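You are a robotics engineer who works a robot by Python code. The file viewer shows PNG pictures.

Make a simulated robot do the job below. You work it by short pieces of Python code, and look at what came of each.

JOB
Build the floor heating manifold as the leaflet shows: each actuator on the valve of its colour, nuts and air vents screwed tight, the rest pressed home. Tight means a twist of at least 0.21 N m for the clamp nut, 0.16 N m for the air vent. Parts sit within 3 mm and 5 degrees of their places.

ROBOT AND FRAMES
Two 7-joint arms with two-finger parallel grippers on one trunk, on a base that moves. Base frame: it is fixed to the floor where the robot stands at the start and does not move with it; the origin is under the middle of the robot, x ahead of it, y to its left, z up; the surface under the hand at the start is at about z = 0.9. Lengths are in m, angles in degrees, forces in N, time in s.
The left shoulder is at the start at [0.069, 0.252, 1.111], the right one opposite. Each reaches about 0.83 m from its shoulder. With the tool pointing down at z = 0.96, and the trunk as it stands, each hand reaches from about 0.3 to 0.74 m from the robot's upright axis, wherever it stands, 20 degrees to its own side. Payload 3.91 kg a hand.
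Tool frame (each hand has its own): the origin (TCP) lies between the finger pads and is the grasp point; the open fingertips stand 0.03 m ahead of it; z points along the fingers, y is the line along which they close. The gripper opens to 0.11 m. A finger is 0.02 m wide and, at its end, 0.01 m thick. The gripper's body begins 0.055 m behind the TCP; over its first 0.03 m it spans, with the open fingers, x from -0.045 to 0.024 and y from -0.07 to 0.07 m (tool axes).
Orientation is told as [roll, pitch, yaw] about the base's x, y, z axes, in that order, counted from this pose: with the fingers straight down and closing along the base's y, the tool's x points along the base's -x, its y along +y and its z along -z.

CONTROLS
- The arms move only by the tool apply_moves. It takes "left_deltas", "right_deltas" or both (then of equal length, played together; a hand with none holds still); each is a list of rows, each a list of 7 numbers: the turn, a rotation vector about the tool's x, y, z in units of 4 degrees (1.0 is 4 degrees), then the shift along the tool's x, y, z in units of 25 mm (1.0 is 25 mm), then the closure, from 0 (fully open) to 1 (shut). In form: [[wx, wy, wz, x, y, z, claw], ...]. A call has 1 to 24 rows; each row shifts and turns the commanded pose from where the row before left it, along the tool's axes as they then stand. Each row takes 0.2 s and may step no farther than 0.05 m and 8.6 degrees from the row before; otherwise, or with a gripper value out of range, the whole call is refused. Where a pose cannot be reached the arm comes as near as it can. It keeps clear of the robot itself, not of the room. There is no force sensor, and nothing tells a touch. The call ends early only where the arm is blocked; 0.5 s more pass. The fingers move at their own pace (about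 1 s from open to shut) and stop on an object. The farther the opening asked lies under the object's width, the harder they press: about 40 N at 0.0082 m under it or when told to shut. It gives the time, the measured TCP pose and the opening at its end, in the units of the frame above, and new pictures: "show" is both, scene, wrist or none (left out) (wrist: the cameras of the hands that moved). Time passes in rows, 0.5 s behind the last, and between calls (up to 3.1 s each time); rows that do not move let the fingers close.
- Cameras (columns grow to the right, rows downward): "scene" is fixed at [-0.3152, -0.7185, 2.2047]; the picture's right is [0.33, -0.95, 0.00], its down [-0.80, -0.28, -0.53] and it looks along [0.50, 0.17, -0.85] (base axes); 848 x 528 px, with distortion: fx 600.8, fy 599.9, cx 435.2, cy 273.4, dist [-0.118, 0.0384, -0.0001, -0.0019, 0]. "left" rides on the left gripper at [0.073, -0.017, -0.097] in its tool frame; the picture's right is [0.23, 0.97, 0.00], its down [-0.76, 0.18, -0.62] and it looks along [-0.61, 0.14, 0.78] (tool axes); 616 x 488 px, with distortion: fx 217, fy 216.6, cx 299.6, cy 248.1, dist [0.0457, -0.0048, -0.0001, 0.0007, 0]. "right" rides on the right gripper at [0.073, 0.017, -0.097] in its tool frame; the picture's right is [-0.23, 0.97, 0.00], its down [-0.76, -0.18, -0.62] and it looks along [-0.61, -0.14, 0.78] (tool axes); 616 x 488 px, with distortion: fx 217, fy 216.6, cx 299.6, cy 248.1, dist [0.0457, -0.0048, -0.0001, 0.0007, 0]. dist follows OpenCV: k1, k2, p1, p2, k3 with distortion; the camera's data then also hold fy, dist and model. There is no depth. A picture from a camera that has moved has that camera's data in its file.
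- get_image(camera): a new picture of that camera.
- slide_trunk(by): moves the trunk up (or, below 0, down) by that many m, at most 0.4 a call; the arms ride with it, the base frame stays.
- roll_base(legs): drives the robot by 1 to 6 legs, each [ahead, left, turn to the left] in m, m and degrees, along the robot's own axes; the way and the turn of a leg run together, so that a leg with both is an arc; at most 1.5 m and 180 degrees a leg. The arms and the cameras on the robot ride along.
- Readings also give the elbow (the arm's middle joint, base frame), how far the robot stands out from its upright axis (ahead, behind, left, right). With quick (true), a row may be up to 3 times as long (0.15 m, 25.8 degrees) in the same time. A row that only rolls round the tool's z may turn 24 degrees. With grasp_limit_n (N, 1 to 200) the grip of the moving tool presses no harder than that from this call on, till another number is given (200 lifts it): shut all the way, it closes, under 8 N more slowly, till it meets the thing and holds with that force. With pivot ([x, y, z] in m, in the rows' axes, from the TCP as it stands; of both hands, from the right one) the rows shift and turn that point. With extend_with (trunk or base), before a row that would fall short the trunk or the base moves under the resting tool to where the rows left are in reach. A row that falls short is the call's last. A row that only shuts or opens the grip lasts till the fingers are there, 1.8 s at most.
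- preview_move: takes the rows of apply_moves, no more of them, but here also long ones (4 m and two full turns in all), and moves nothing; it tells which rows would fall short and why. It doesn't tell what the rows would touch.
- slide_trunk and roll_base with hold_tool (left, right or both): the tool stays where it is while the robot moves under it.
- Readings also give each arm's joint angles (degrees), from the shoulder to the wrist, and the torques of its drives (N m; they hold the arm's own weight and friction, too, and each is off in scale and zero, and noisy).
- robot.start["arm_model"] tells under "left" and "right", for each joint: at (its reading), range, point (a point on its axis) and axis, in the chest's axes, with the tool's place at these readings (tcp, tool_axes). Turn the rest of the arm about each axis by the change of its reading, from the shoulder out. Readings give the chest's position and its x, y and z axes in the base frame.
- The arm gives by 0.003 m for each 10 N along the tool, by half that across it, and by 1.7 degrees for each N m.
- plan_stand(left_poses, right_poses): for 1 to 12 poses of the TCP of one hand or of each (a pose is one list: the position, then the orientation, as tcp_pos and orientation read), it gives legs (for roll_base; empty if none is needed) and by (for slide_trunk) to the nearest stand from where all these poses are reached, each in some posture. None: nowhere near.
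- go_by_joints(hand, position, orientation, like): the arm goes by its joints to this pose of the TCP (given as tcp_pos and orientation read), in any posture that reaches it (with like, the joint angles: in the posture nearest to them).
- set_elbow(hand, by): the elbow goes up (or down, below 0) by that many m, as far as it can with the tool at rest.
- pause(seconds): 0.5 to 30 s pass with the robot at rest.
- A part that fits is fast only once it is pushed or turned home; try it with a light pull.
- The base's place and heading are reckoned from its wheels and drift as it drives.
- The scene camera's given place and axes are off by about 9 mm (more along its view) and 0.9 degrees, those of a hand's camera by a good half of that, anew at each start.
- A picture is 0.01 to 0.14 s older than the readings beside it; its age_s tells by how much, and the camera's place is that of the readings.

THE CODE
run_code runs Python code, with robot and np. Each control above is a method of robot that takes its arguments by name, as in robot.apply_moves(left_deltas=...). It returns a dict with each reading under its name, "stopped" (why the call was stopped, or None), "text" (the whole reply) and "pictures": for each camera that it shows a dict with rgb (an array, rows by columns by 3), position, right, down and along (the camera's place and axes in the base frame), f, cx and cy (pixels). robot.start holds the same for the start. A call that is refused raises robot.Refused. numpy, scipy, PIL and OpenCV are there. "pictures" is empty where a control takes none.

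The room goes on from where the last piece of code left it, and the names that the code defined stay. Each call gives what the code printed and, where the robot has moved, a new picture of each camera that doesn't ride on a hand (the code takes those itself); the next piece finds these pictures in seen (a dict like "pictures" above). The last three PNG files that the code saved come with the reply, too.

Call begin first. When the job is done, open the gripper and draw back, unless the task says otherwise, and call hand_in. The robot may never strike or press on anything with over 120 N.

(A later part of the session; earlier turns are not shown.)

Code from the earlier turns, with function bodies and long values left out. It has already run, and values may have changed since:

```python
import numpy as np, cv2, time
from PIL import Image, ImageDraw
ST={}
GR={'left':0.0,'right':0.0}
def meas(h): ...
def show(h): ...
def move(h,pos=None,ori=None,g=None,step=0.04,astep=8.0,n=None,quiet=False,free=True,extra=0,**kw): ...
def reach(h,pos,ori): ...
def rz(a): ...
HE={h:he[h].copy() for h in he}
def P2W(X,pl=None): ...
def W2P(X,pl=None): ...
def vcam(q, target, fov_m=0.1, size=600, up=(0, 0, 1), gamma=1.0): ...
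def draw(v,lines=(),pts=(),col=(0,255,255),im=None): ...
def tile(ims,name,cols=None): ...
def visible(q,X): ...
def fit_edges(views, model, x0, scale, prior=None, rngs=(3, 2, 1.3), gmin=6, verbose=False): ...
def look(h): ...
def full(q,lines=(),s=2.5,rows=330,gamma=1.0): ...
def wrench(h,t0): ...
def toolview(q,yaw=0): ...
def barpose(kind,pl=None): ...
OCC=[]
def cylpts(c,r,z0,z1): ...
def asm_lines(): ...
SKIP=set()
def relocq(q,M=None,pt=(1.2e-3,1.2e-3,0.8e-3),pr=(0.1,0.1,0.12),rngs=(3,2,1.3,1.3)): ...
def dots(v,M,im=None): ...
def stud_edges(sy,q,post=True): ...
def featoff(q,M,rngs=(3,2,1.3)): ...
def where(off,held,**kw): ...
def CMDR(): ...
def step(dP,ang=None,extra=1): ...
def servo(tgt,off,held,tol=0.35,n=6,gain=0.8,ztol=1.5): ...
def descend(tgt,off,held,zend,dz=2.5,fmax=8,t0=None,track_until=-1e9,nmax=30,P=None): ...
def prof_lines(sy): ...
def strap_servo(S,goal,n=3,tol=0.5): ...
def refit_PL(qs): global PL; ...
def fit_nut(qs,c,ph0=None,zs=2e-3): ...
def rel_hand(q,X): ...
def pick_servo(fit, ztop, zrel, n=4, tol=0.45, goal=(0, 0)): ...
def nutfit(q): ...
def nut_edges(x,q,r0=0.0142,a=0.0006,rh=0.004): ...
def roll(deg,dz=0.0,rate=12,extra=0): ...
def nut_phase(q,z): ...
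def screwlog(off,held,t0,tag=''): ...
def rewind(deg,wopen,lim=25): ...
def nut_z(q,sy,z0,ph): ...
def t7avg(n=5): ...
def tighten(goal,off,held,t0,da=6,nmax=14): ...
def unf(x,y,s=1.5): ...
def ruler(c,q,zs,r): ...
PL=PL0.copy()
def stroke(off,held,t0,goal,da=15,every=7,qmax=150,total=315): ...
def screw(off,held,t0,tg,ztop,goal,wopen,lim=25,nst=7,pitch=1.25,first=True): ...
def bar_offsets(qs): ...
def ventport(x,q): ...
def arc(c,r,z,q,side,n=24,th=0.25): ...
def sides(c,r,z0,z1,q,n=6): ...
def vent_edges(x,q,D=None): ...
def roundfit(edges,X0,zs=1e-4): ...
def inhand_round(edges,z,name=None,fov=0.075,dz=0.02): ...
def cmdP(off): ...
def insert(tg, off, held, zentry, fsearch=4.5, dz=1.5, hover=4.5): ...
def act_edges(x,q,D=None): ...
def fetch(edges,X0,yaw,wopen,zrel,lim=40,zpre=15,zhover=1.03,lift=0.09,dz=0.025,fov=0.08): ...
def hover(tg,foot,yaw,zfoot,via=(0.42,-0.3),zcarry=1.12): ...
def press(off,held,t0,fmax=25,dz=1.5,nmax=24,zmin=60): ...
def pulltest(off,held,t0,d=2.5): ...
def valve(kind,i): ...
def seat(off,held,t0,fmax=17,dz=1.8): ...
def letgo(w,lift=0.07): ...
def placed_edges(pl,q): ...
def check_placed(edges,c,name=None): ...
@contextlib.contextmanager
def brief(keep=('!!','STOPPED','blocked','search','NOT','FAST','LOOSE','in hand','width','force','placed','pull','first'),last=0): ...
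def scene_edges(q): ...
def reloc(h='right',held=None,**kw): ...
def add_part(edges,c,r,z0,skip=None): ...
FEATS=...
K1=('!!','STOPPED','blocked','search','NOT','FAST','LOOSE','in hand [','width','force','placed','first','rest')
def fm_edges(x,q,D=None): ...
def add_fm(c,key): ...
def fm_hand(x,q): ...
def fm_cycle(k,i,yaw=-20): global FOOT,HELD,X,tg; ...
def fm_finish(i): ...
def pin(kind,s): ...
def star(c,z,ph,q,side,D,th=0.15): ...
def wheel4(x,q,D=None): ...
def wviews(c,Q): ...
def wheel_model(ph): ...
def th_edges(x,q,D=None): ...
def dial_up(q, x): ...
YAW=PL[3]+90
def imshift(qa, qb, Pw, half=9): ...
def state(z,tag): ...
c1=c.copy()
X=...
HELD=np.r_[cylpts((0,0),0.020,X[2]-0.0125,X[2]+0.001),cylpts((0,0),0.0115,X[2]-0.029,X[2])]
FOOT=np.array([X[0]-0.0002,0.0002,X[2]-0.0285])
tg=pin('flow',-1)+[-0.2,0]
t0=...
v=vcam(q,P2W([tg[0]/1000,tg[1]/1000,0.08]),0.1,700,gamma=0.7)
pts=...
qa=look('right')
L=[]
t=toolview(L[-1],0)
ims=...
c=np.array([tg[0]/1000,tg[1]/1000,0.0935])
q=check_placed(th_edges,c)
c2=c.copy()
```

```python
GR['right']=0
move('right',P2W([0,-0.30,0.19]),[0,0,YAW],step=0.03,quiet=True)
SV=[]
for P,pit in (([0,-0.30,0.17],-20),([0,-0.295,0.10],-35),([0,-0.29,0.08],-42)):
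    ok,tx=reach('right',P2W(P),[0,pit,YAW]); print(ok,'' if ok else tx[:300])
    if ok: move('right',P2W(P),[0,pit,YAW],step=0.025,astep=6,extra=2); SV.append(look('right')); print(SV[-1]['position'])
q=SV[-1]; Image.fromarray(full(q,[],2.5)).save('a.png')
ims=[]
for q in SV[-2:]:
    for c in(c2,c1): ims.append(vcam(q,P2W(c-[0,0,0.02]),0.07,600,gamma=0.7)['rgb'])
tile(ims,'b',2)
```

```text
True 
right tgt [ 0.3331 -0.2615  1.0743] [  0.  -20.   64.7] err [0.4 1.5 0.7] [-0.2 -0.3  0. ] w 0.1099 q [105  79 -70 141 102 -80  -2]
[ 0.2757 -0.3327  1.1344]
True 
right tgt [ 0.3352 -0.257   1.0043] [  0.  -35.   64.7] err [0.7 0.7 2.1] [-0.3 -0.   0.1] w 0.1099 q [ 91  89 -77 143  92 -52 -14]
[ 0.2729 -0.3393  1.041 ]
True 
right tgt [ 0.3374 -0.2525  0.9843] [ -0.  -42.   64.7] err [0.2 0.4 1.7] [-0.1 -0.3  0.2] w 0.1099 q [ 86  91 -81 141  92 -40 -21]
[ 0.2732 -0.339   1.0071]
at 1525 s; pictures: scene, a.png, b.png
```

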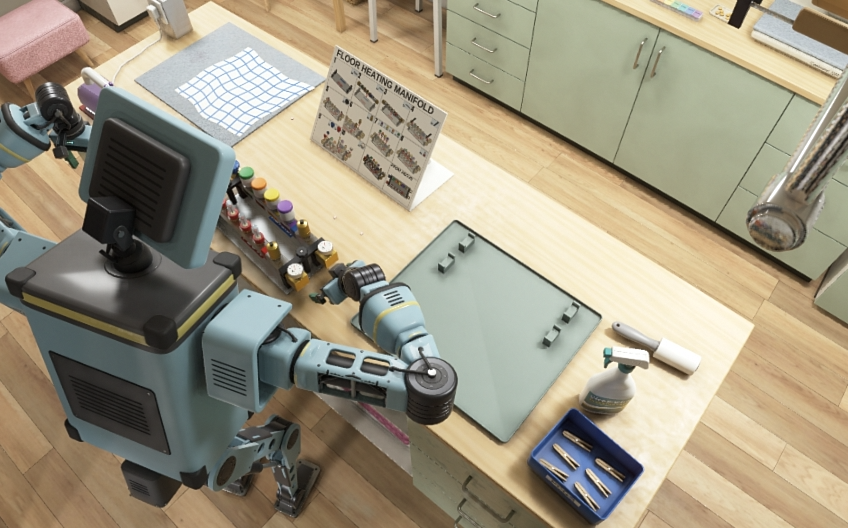

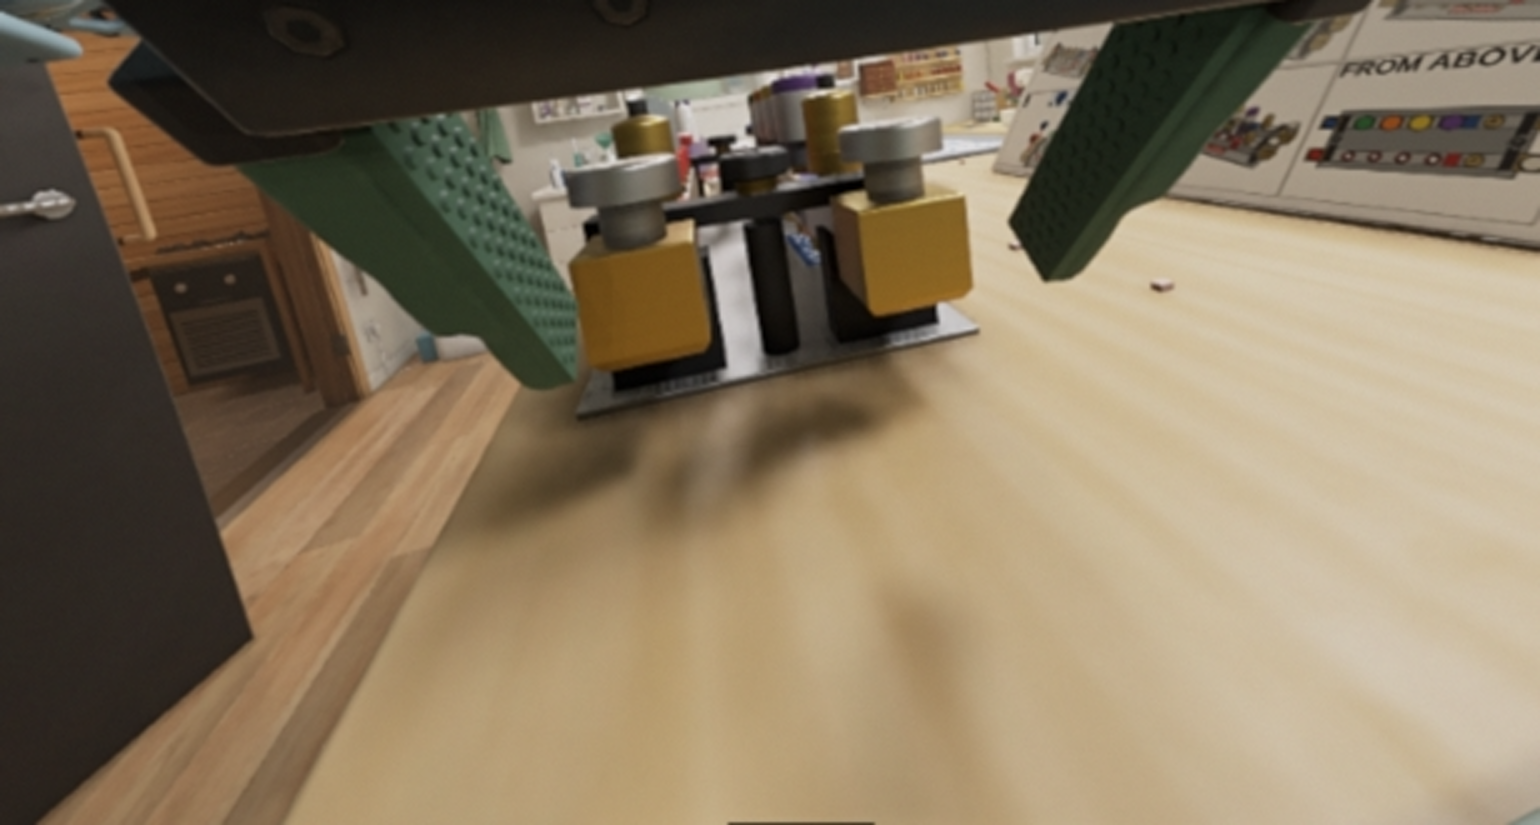

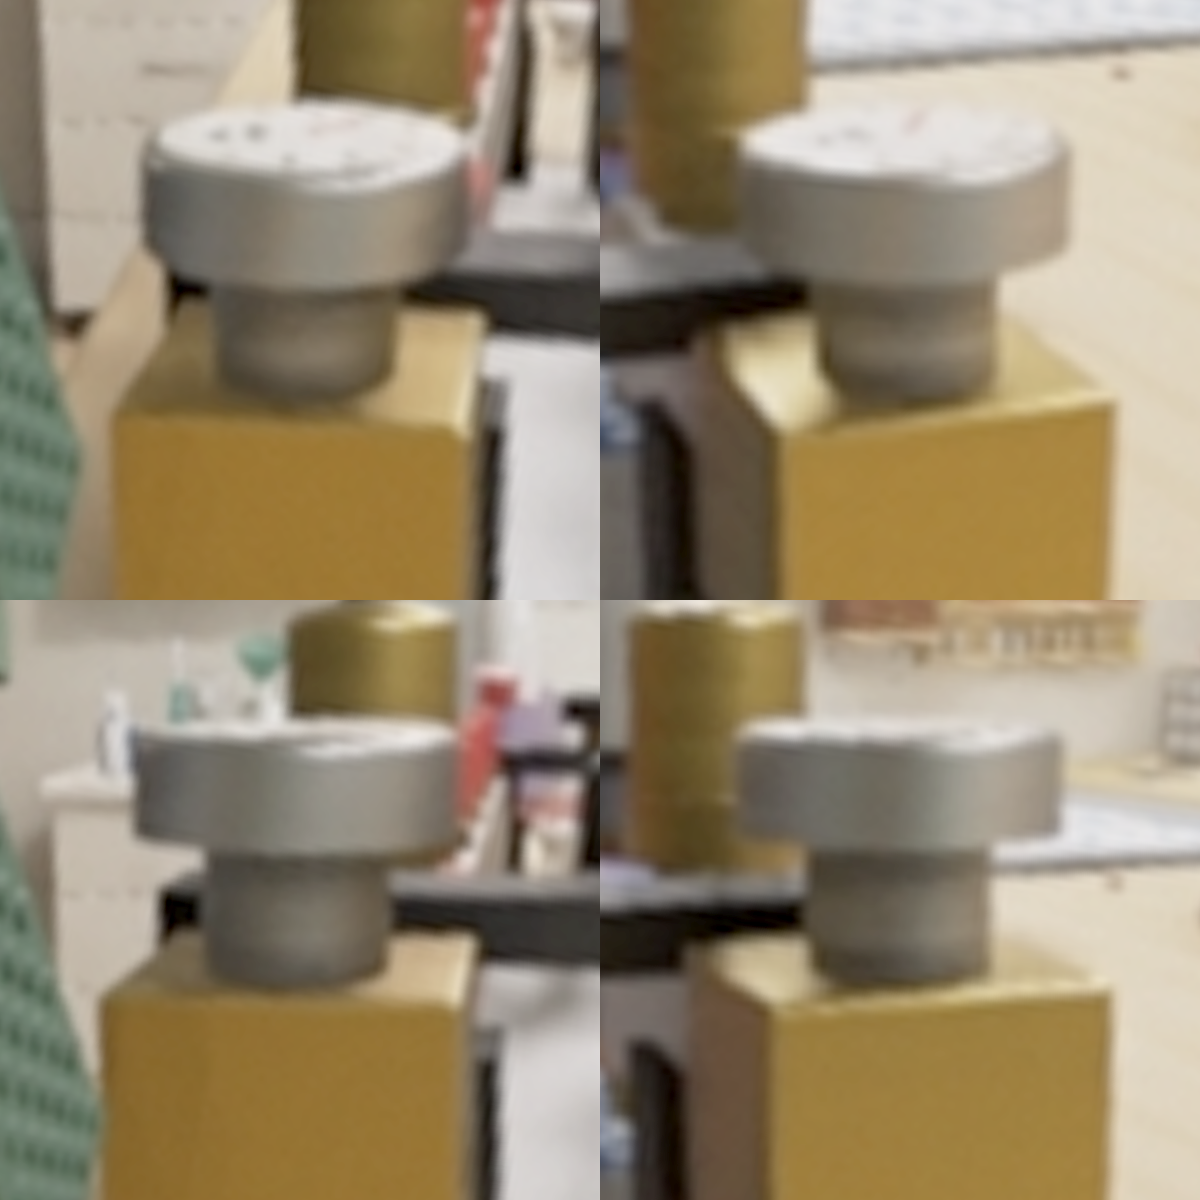

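```python
ims=[vcam(q,P2W([0,-0.165,0.075]),0.07,600,gamma=0.55)['rgb'] for q in SV[-2:]]; tile(ims,'b',2)
move('right',P2W([0,-0.30,0.17]),[0,-25,YAW],step=0.025,astep=6,quiet=True)
move('right',P2W([0,-0.27,0.215]),[0,0,YAW],step=0.025,astep=6,quiet=True)
FV=[]
for P,yaw in (([0,-0.13,0.215],YAW),([0,-0.03,0.215],YAW),([0,0.07,0.215],YAW),([0,0.07,0.215],YAW-45),([0.0,0.0,0.215],YAW-90),([0.0,-0.10,0.215],YAW-90)):
    ok,tx=reach('right',P2W(P),[0,0,yaw])
    if not ok: print('no',P,yaw,tx[:200]); continue
    move('right',P2W(P),[0,0,yaw],step=0.03,extra=2,quiet=True); q=reloc(); FV.append(q); print(P,q['shift'],q['info']['n'],q['info']['med'],np.round(ST['right_joint angles']))
tile([full(q,[],1.5) for q in FV],'a',2)
```

```text
[0, -0.13, 0.215] [-0.   0.6  0.3] 282 0.32 [ 121.   32.  -80.  113.  104. -100.   18.]
[0, -0.03, 0.215] [-1.6 -0.2 -0.3] 346 0.29 [121.  15. -82.  95. 101. -99.  16.]
[0, 0.07, 0.215] [-1.6 -0.7 -0.1] 383 0.31 [121.  -2. -84.  70.  98. -99.   8.]
[0, 0.07, 0.215] [-1.5 -0.  -0.2] 440 0.35 [123.  -3. -85.  69. 100. -98.  53.]
[0.0, 0.0, 0.215] [-0.8 -0.8 -0. ] 499 0.38 [124.  11. -87.  88. 103. -95. 104.]
[0.0, -0.1, 0.215] [ 0.2  0.2 -0.8] 436 0.3 [127.  28. -87. 108. 106. -96. 107.]
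at 1538 s; pictures: scene, b.png, a.png
```

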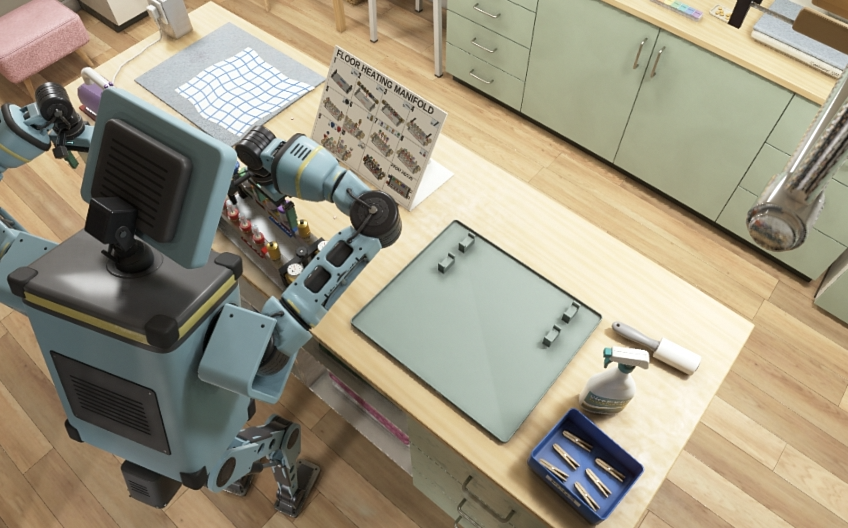

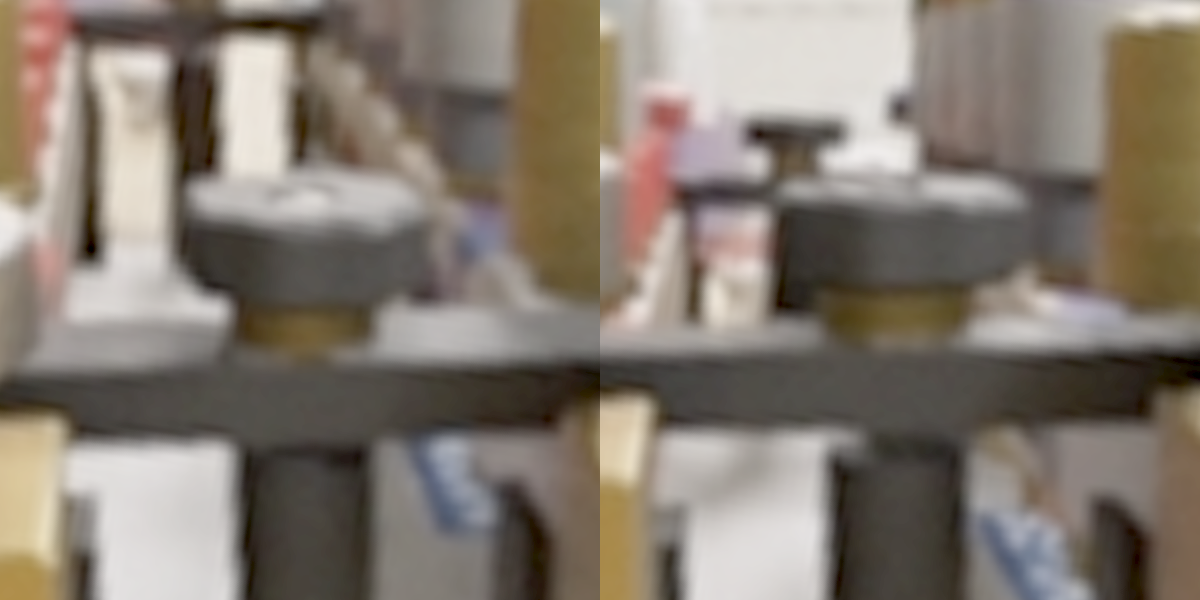

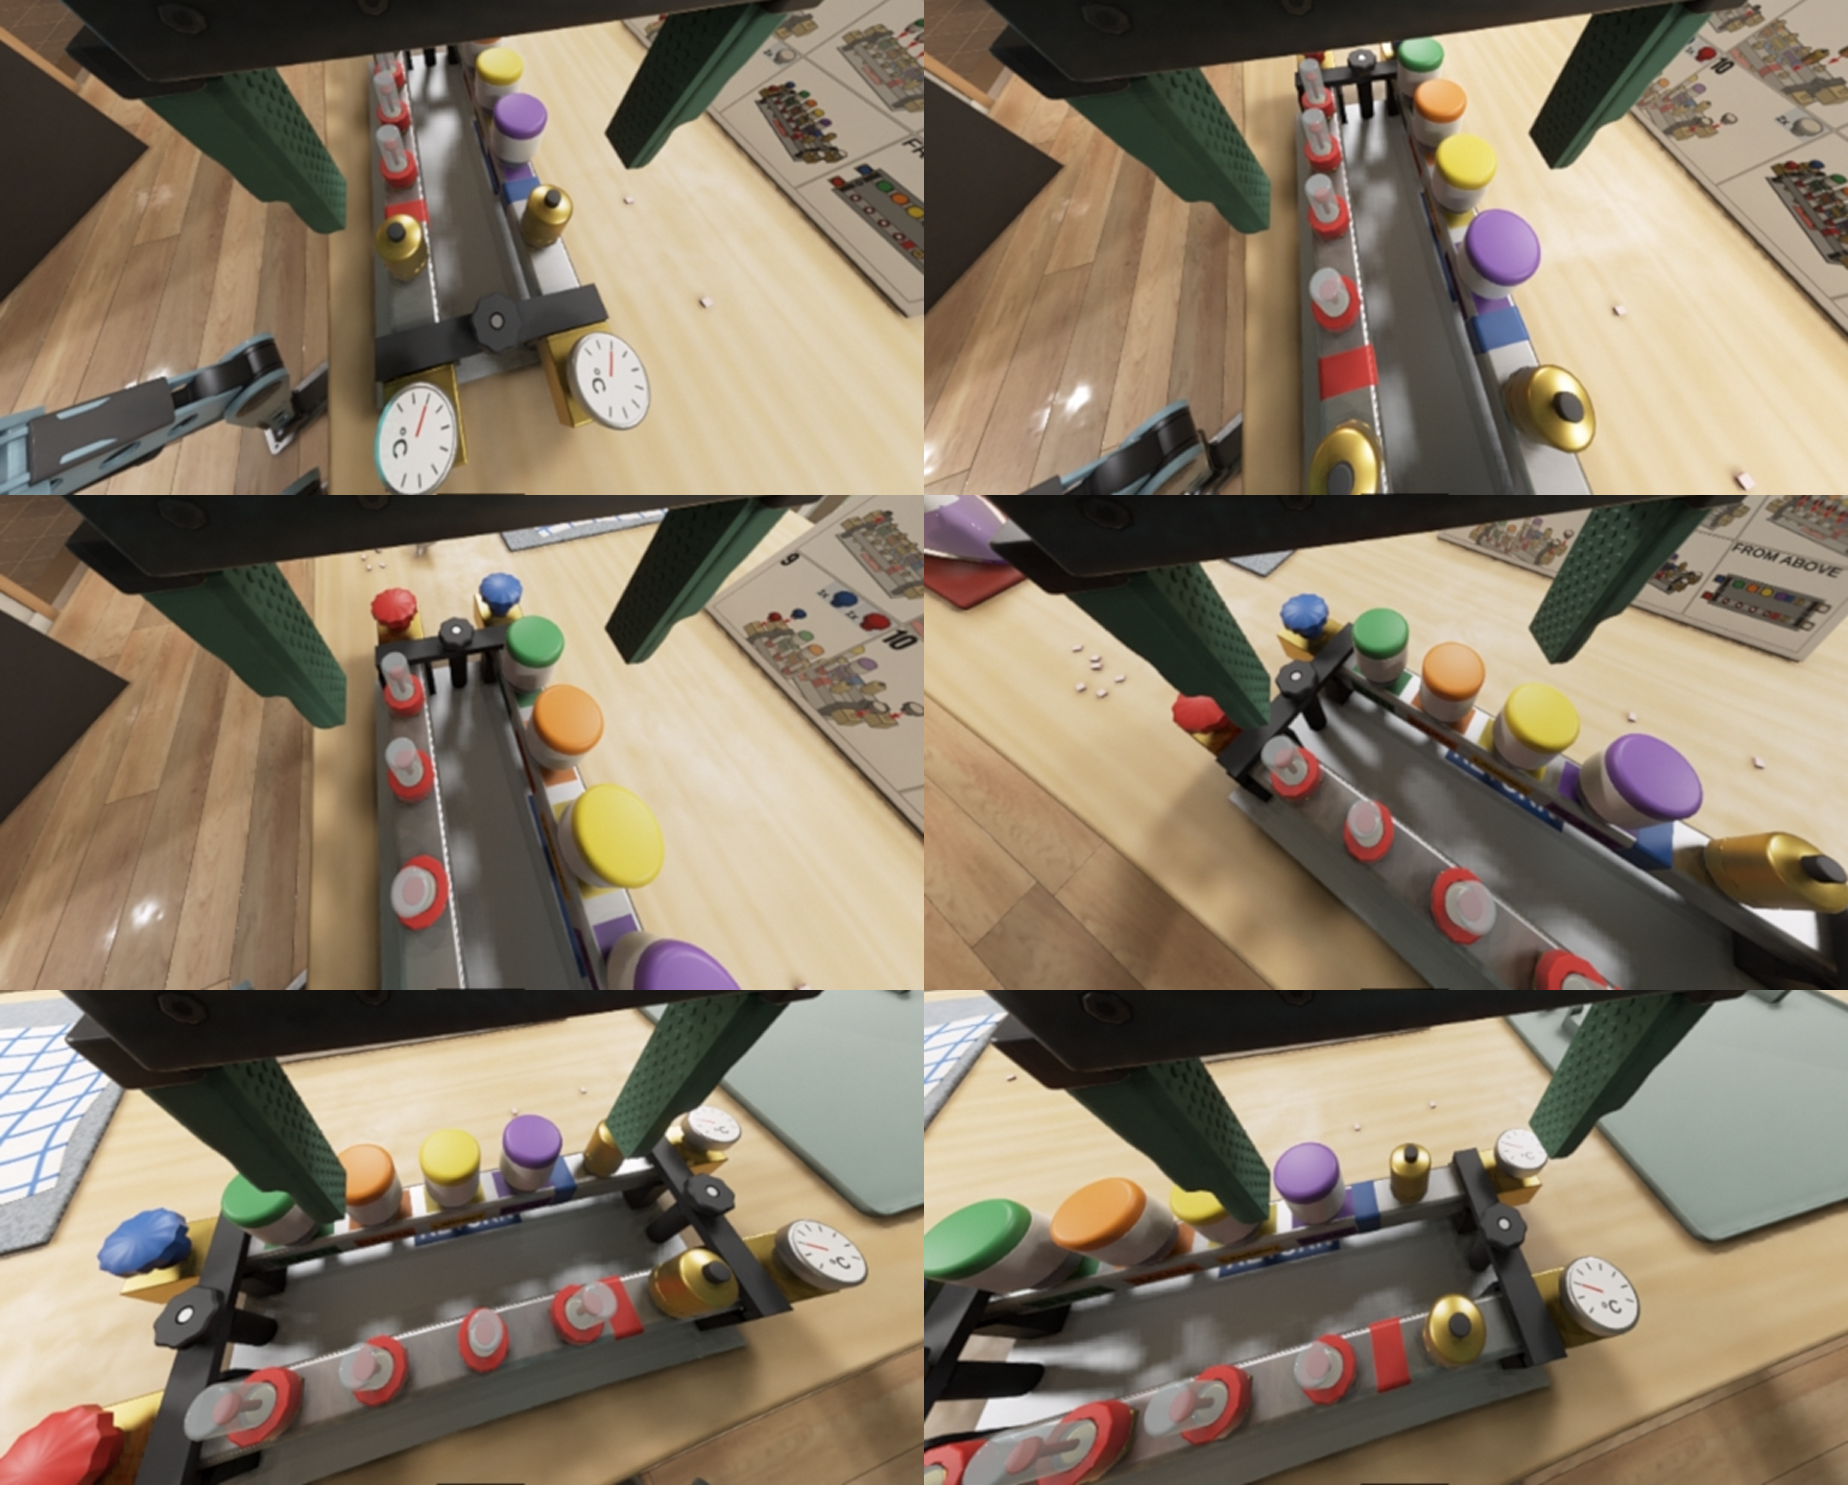

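```python
for edges,c,j in FEATS:
    vs=[]
    for q in FV:
        t=dict(q); t.pop('mask',None)
        if visible(t,P2W([c]))[0]: vs.append(t)
    if len(vs)<2: print(c*1000,'few views'); continue
    x,info=fit_edges(vs,edges,P2W(c),[1e-3]*3,prior=[5e-3]*3,rngs=(3,2,1.3))
    print(getattr(edges,'__name__',''),(c*1000).round(1),'off mm',((W2P(x)-c)*1000).round(1),len(vs),info)
move('right',[0.42,-0.20,1.13],[0,0,-10],quiet=True,step=0.035)
move('right',[0.40,-0.42,1.15],[0,0,-10],quiet=True,step=0.035,extra=2); show('right'); show('left')
s1=robot.get_image(camera='scene')['pictures']['scene']['rgb']; s0=robot.start['pictures']['scene']['rgb']
Image.fromarray(np.vstack([s0,s1])).resize((1272,1584),Image.LANCZOS).save('a.png')
```

```text
act_edges [ 47.8 -46.1 123.6] off mm [ 0.1 -0.2  0.1] 5 {'n': 292, 'med': 0.25}
act_edges [ 47.6   9.9 123.6] off mm [-0.  -0.2  0.3] 5 {'n': 280, 'med': 0.25}
act_edges [ 47.5  65.9 123.6] off mm [ 0. -0.  0.] 5 {'n': 253, 'med': 0.18}
act_edges [ 47.3 121.9 123.6] off mm [-0.1  0.2 -0.1] 3 {'n': 166, 'med': 0.22}
fm_edges [-48.2 -46.5  83.6] off mm [-0.   0.1 -0.1] 4 {'n': 168, 'med': 0.24}
fm_edges [-48.3   9.5  83.6] off mm [ 0.1  0.2 -0.4] 6 {'n': 223, 'med': 0.32}
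fm_edges [-48.3  65.5  83.6] off mm [ 0.1  0.3 -0.7] 6 {'n': 212, 'med': 0.35}
fm_edges [-48.4 121.5  83.6] off mm [0.3 0.  0.1] 4 {'n': 150, 'med': 0.35}
m [ 47.1 199.9  92.3] off mm [ 1.2  2.3 -2.5] 3 {'n': 100, 'med': 0.15}
m [-48.4 199.6  92. ] off mm [-0.   1.6 -1. ] 2 {'n': 48, 'med': 0.17}
th_edges [  48.4 -200.1   93.5] off mm [ 0.1 -0.3 -0.5] 2 {'n': 95, 'med': 0.3}
th_edges [ -48.2 -200.5   93.5] off mm [ 0.3 -0.5 -0.7] 3 {'n': 155, 'med': 0.36}
right pos [ 0.4003 -0.4189  1.15  ] ori [-0.1, -0.1, -9.8] w 0.1099 q [124.1, 75.5, -79.2, 110.0, 101.8, -111.0, 46.7] t 1541.5
left pos [0.3857 0.4199 1.1424] ori [0.0, -0.1, 10.0] w 0.1099 q [119.9, 78.1, -74.9, 113.7, -78.0, 111.1, -131.8] t 1541.5
at 1542 s; pictures: scene, a.png
```

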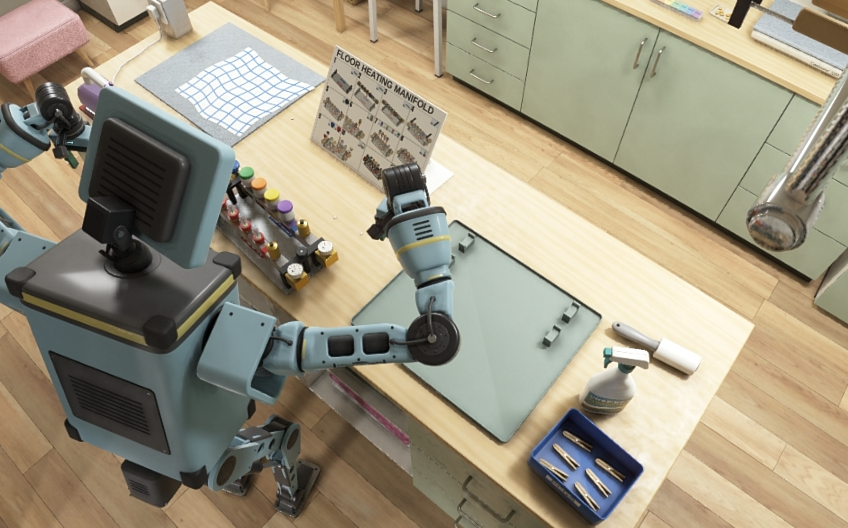

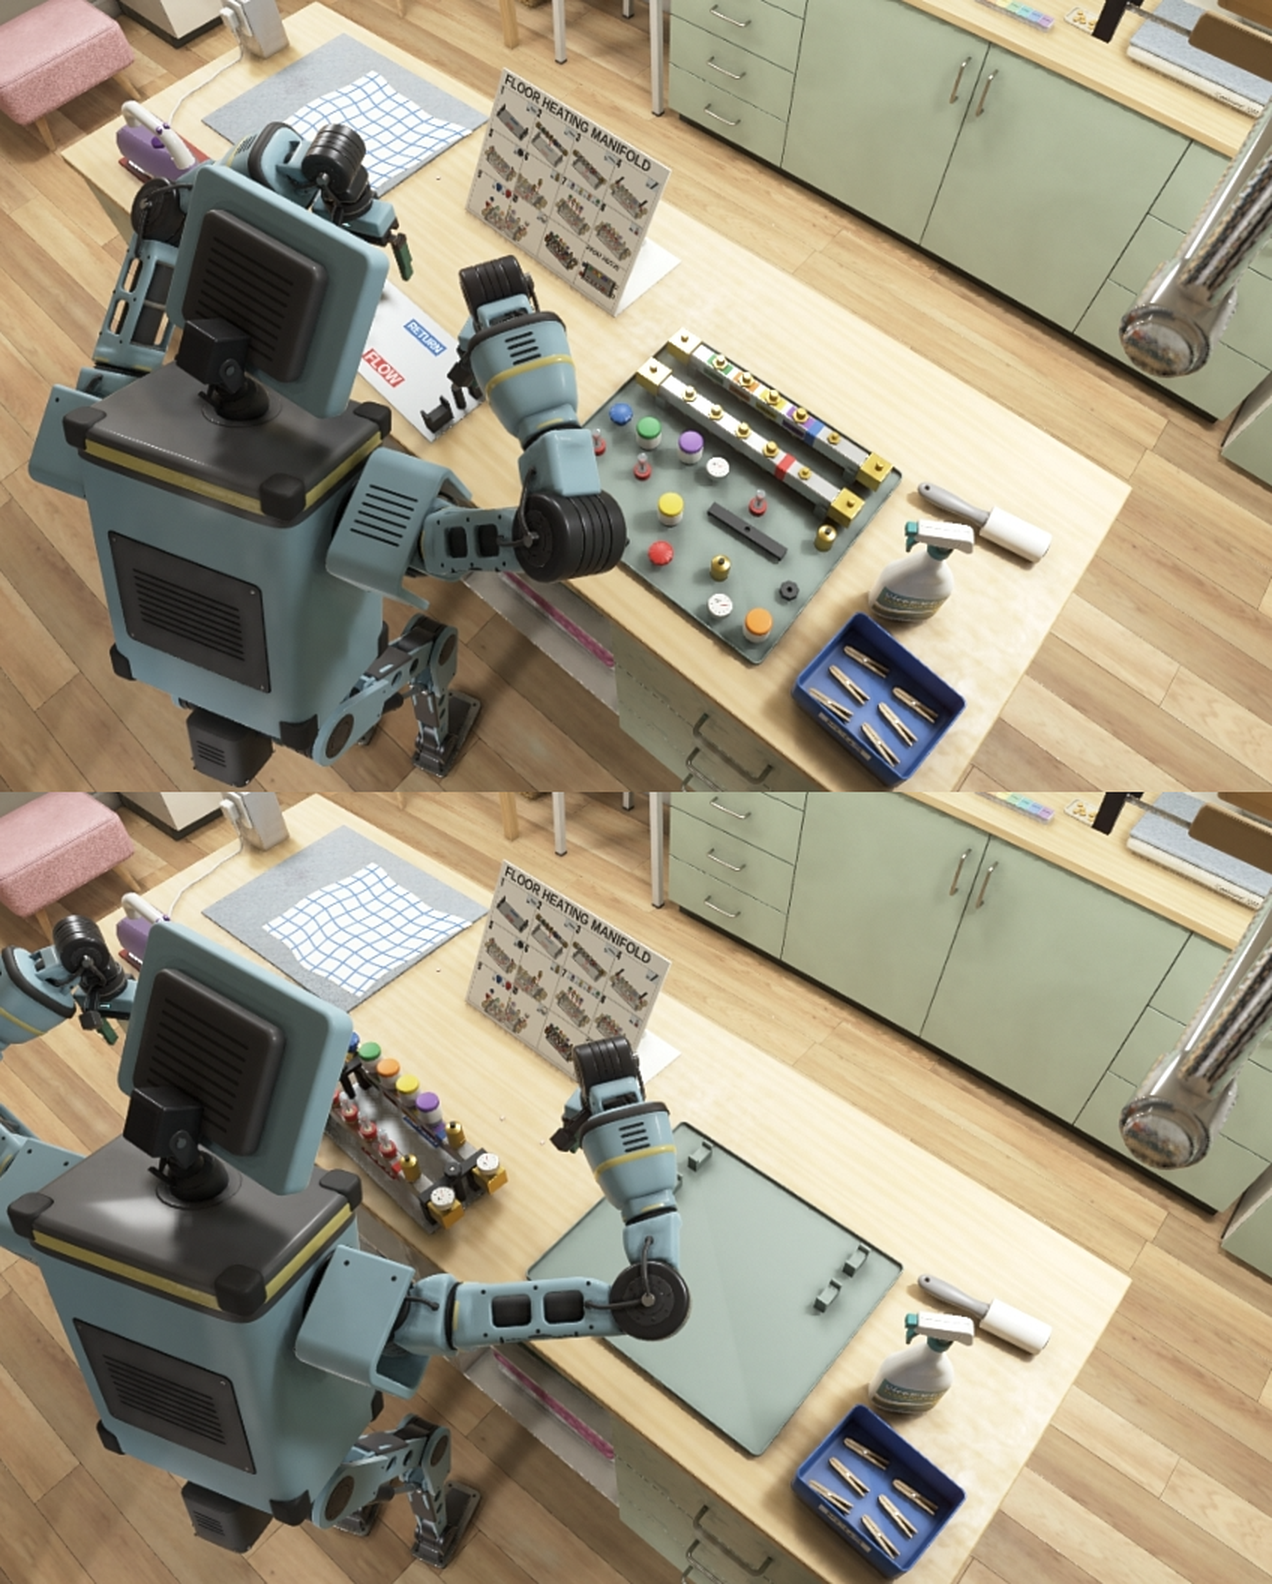

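Request:
hand_in()

```text
Handed in.
```

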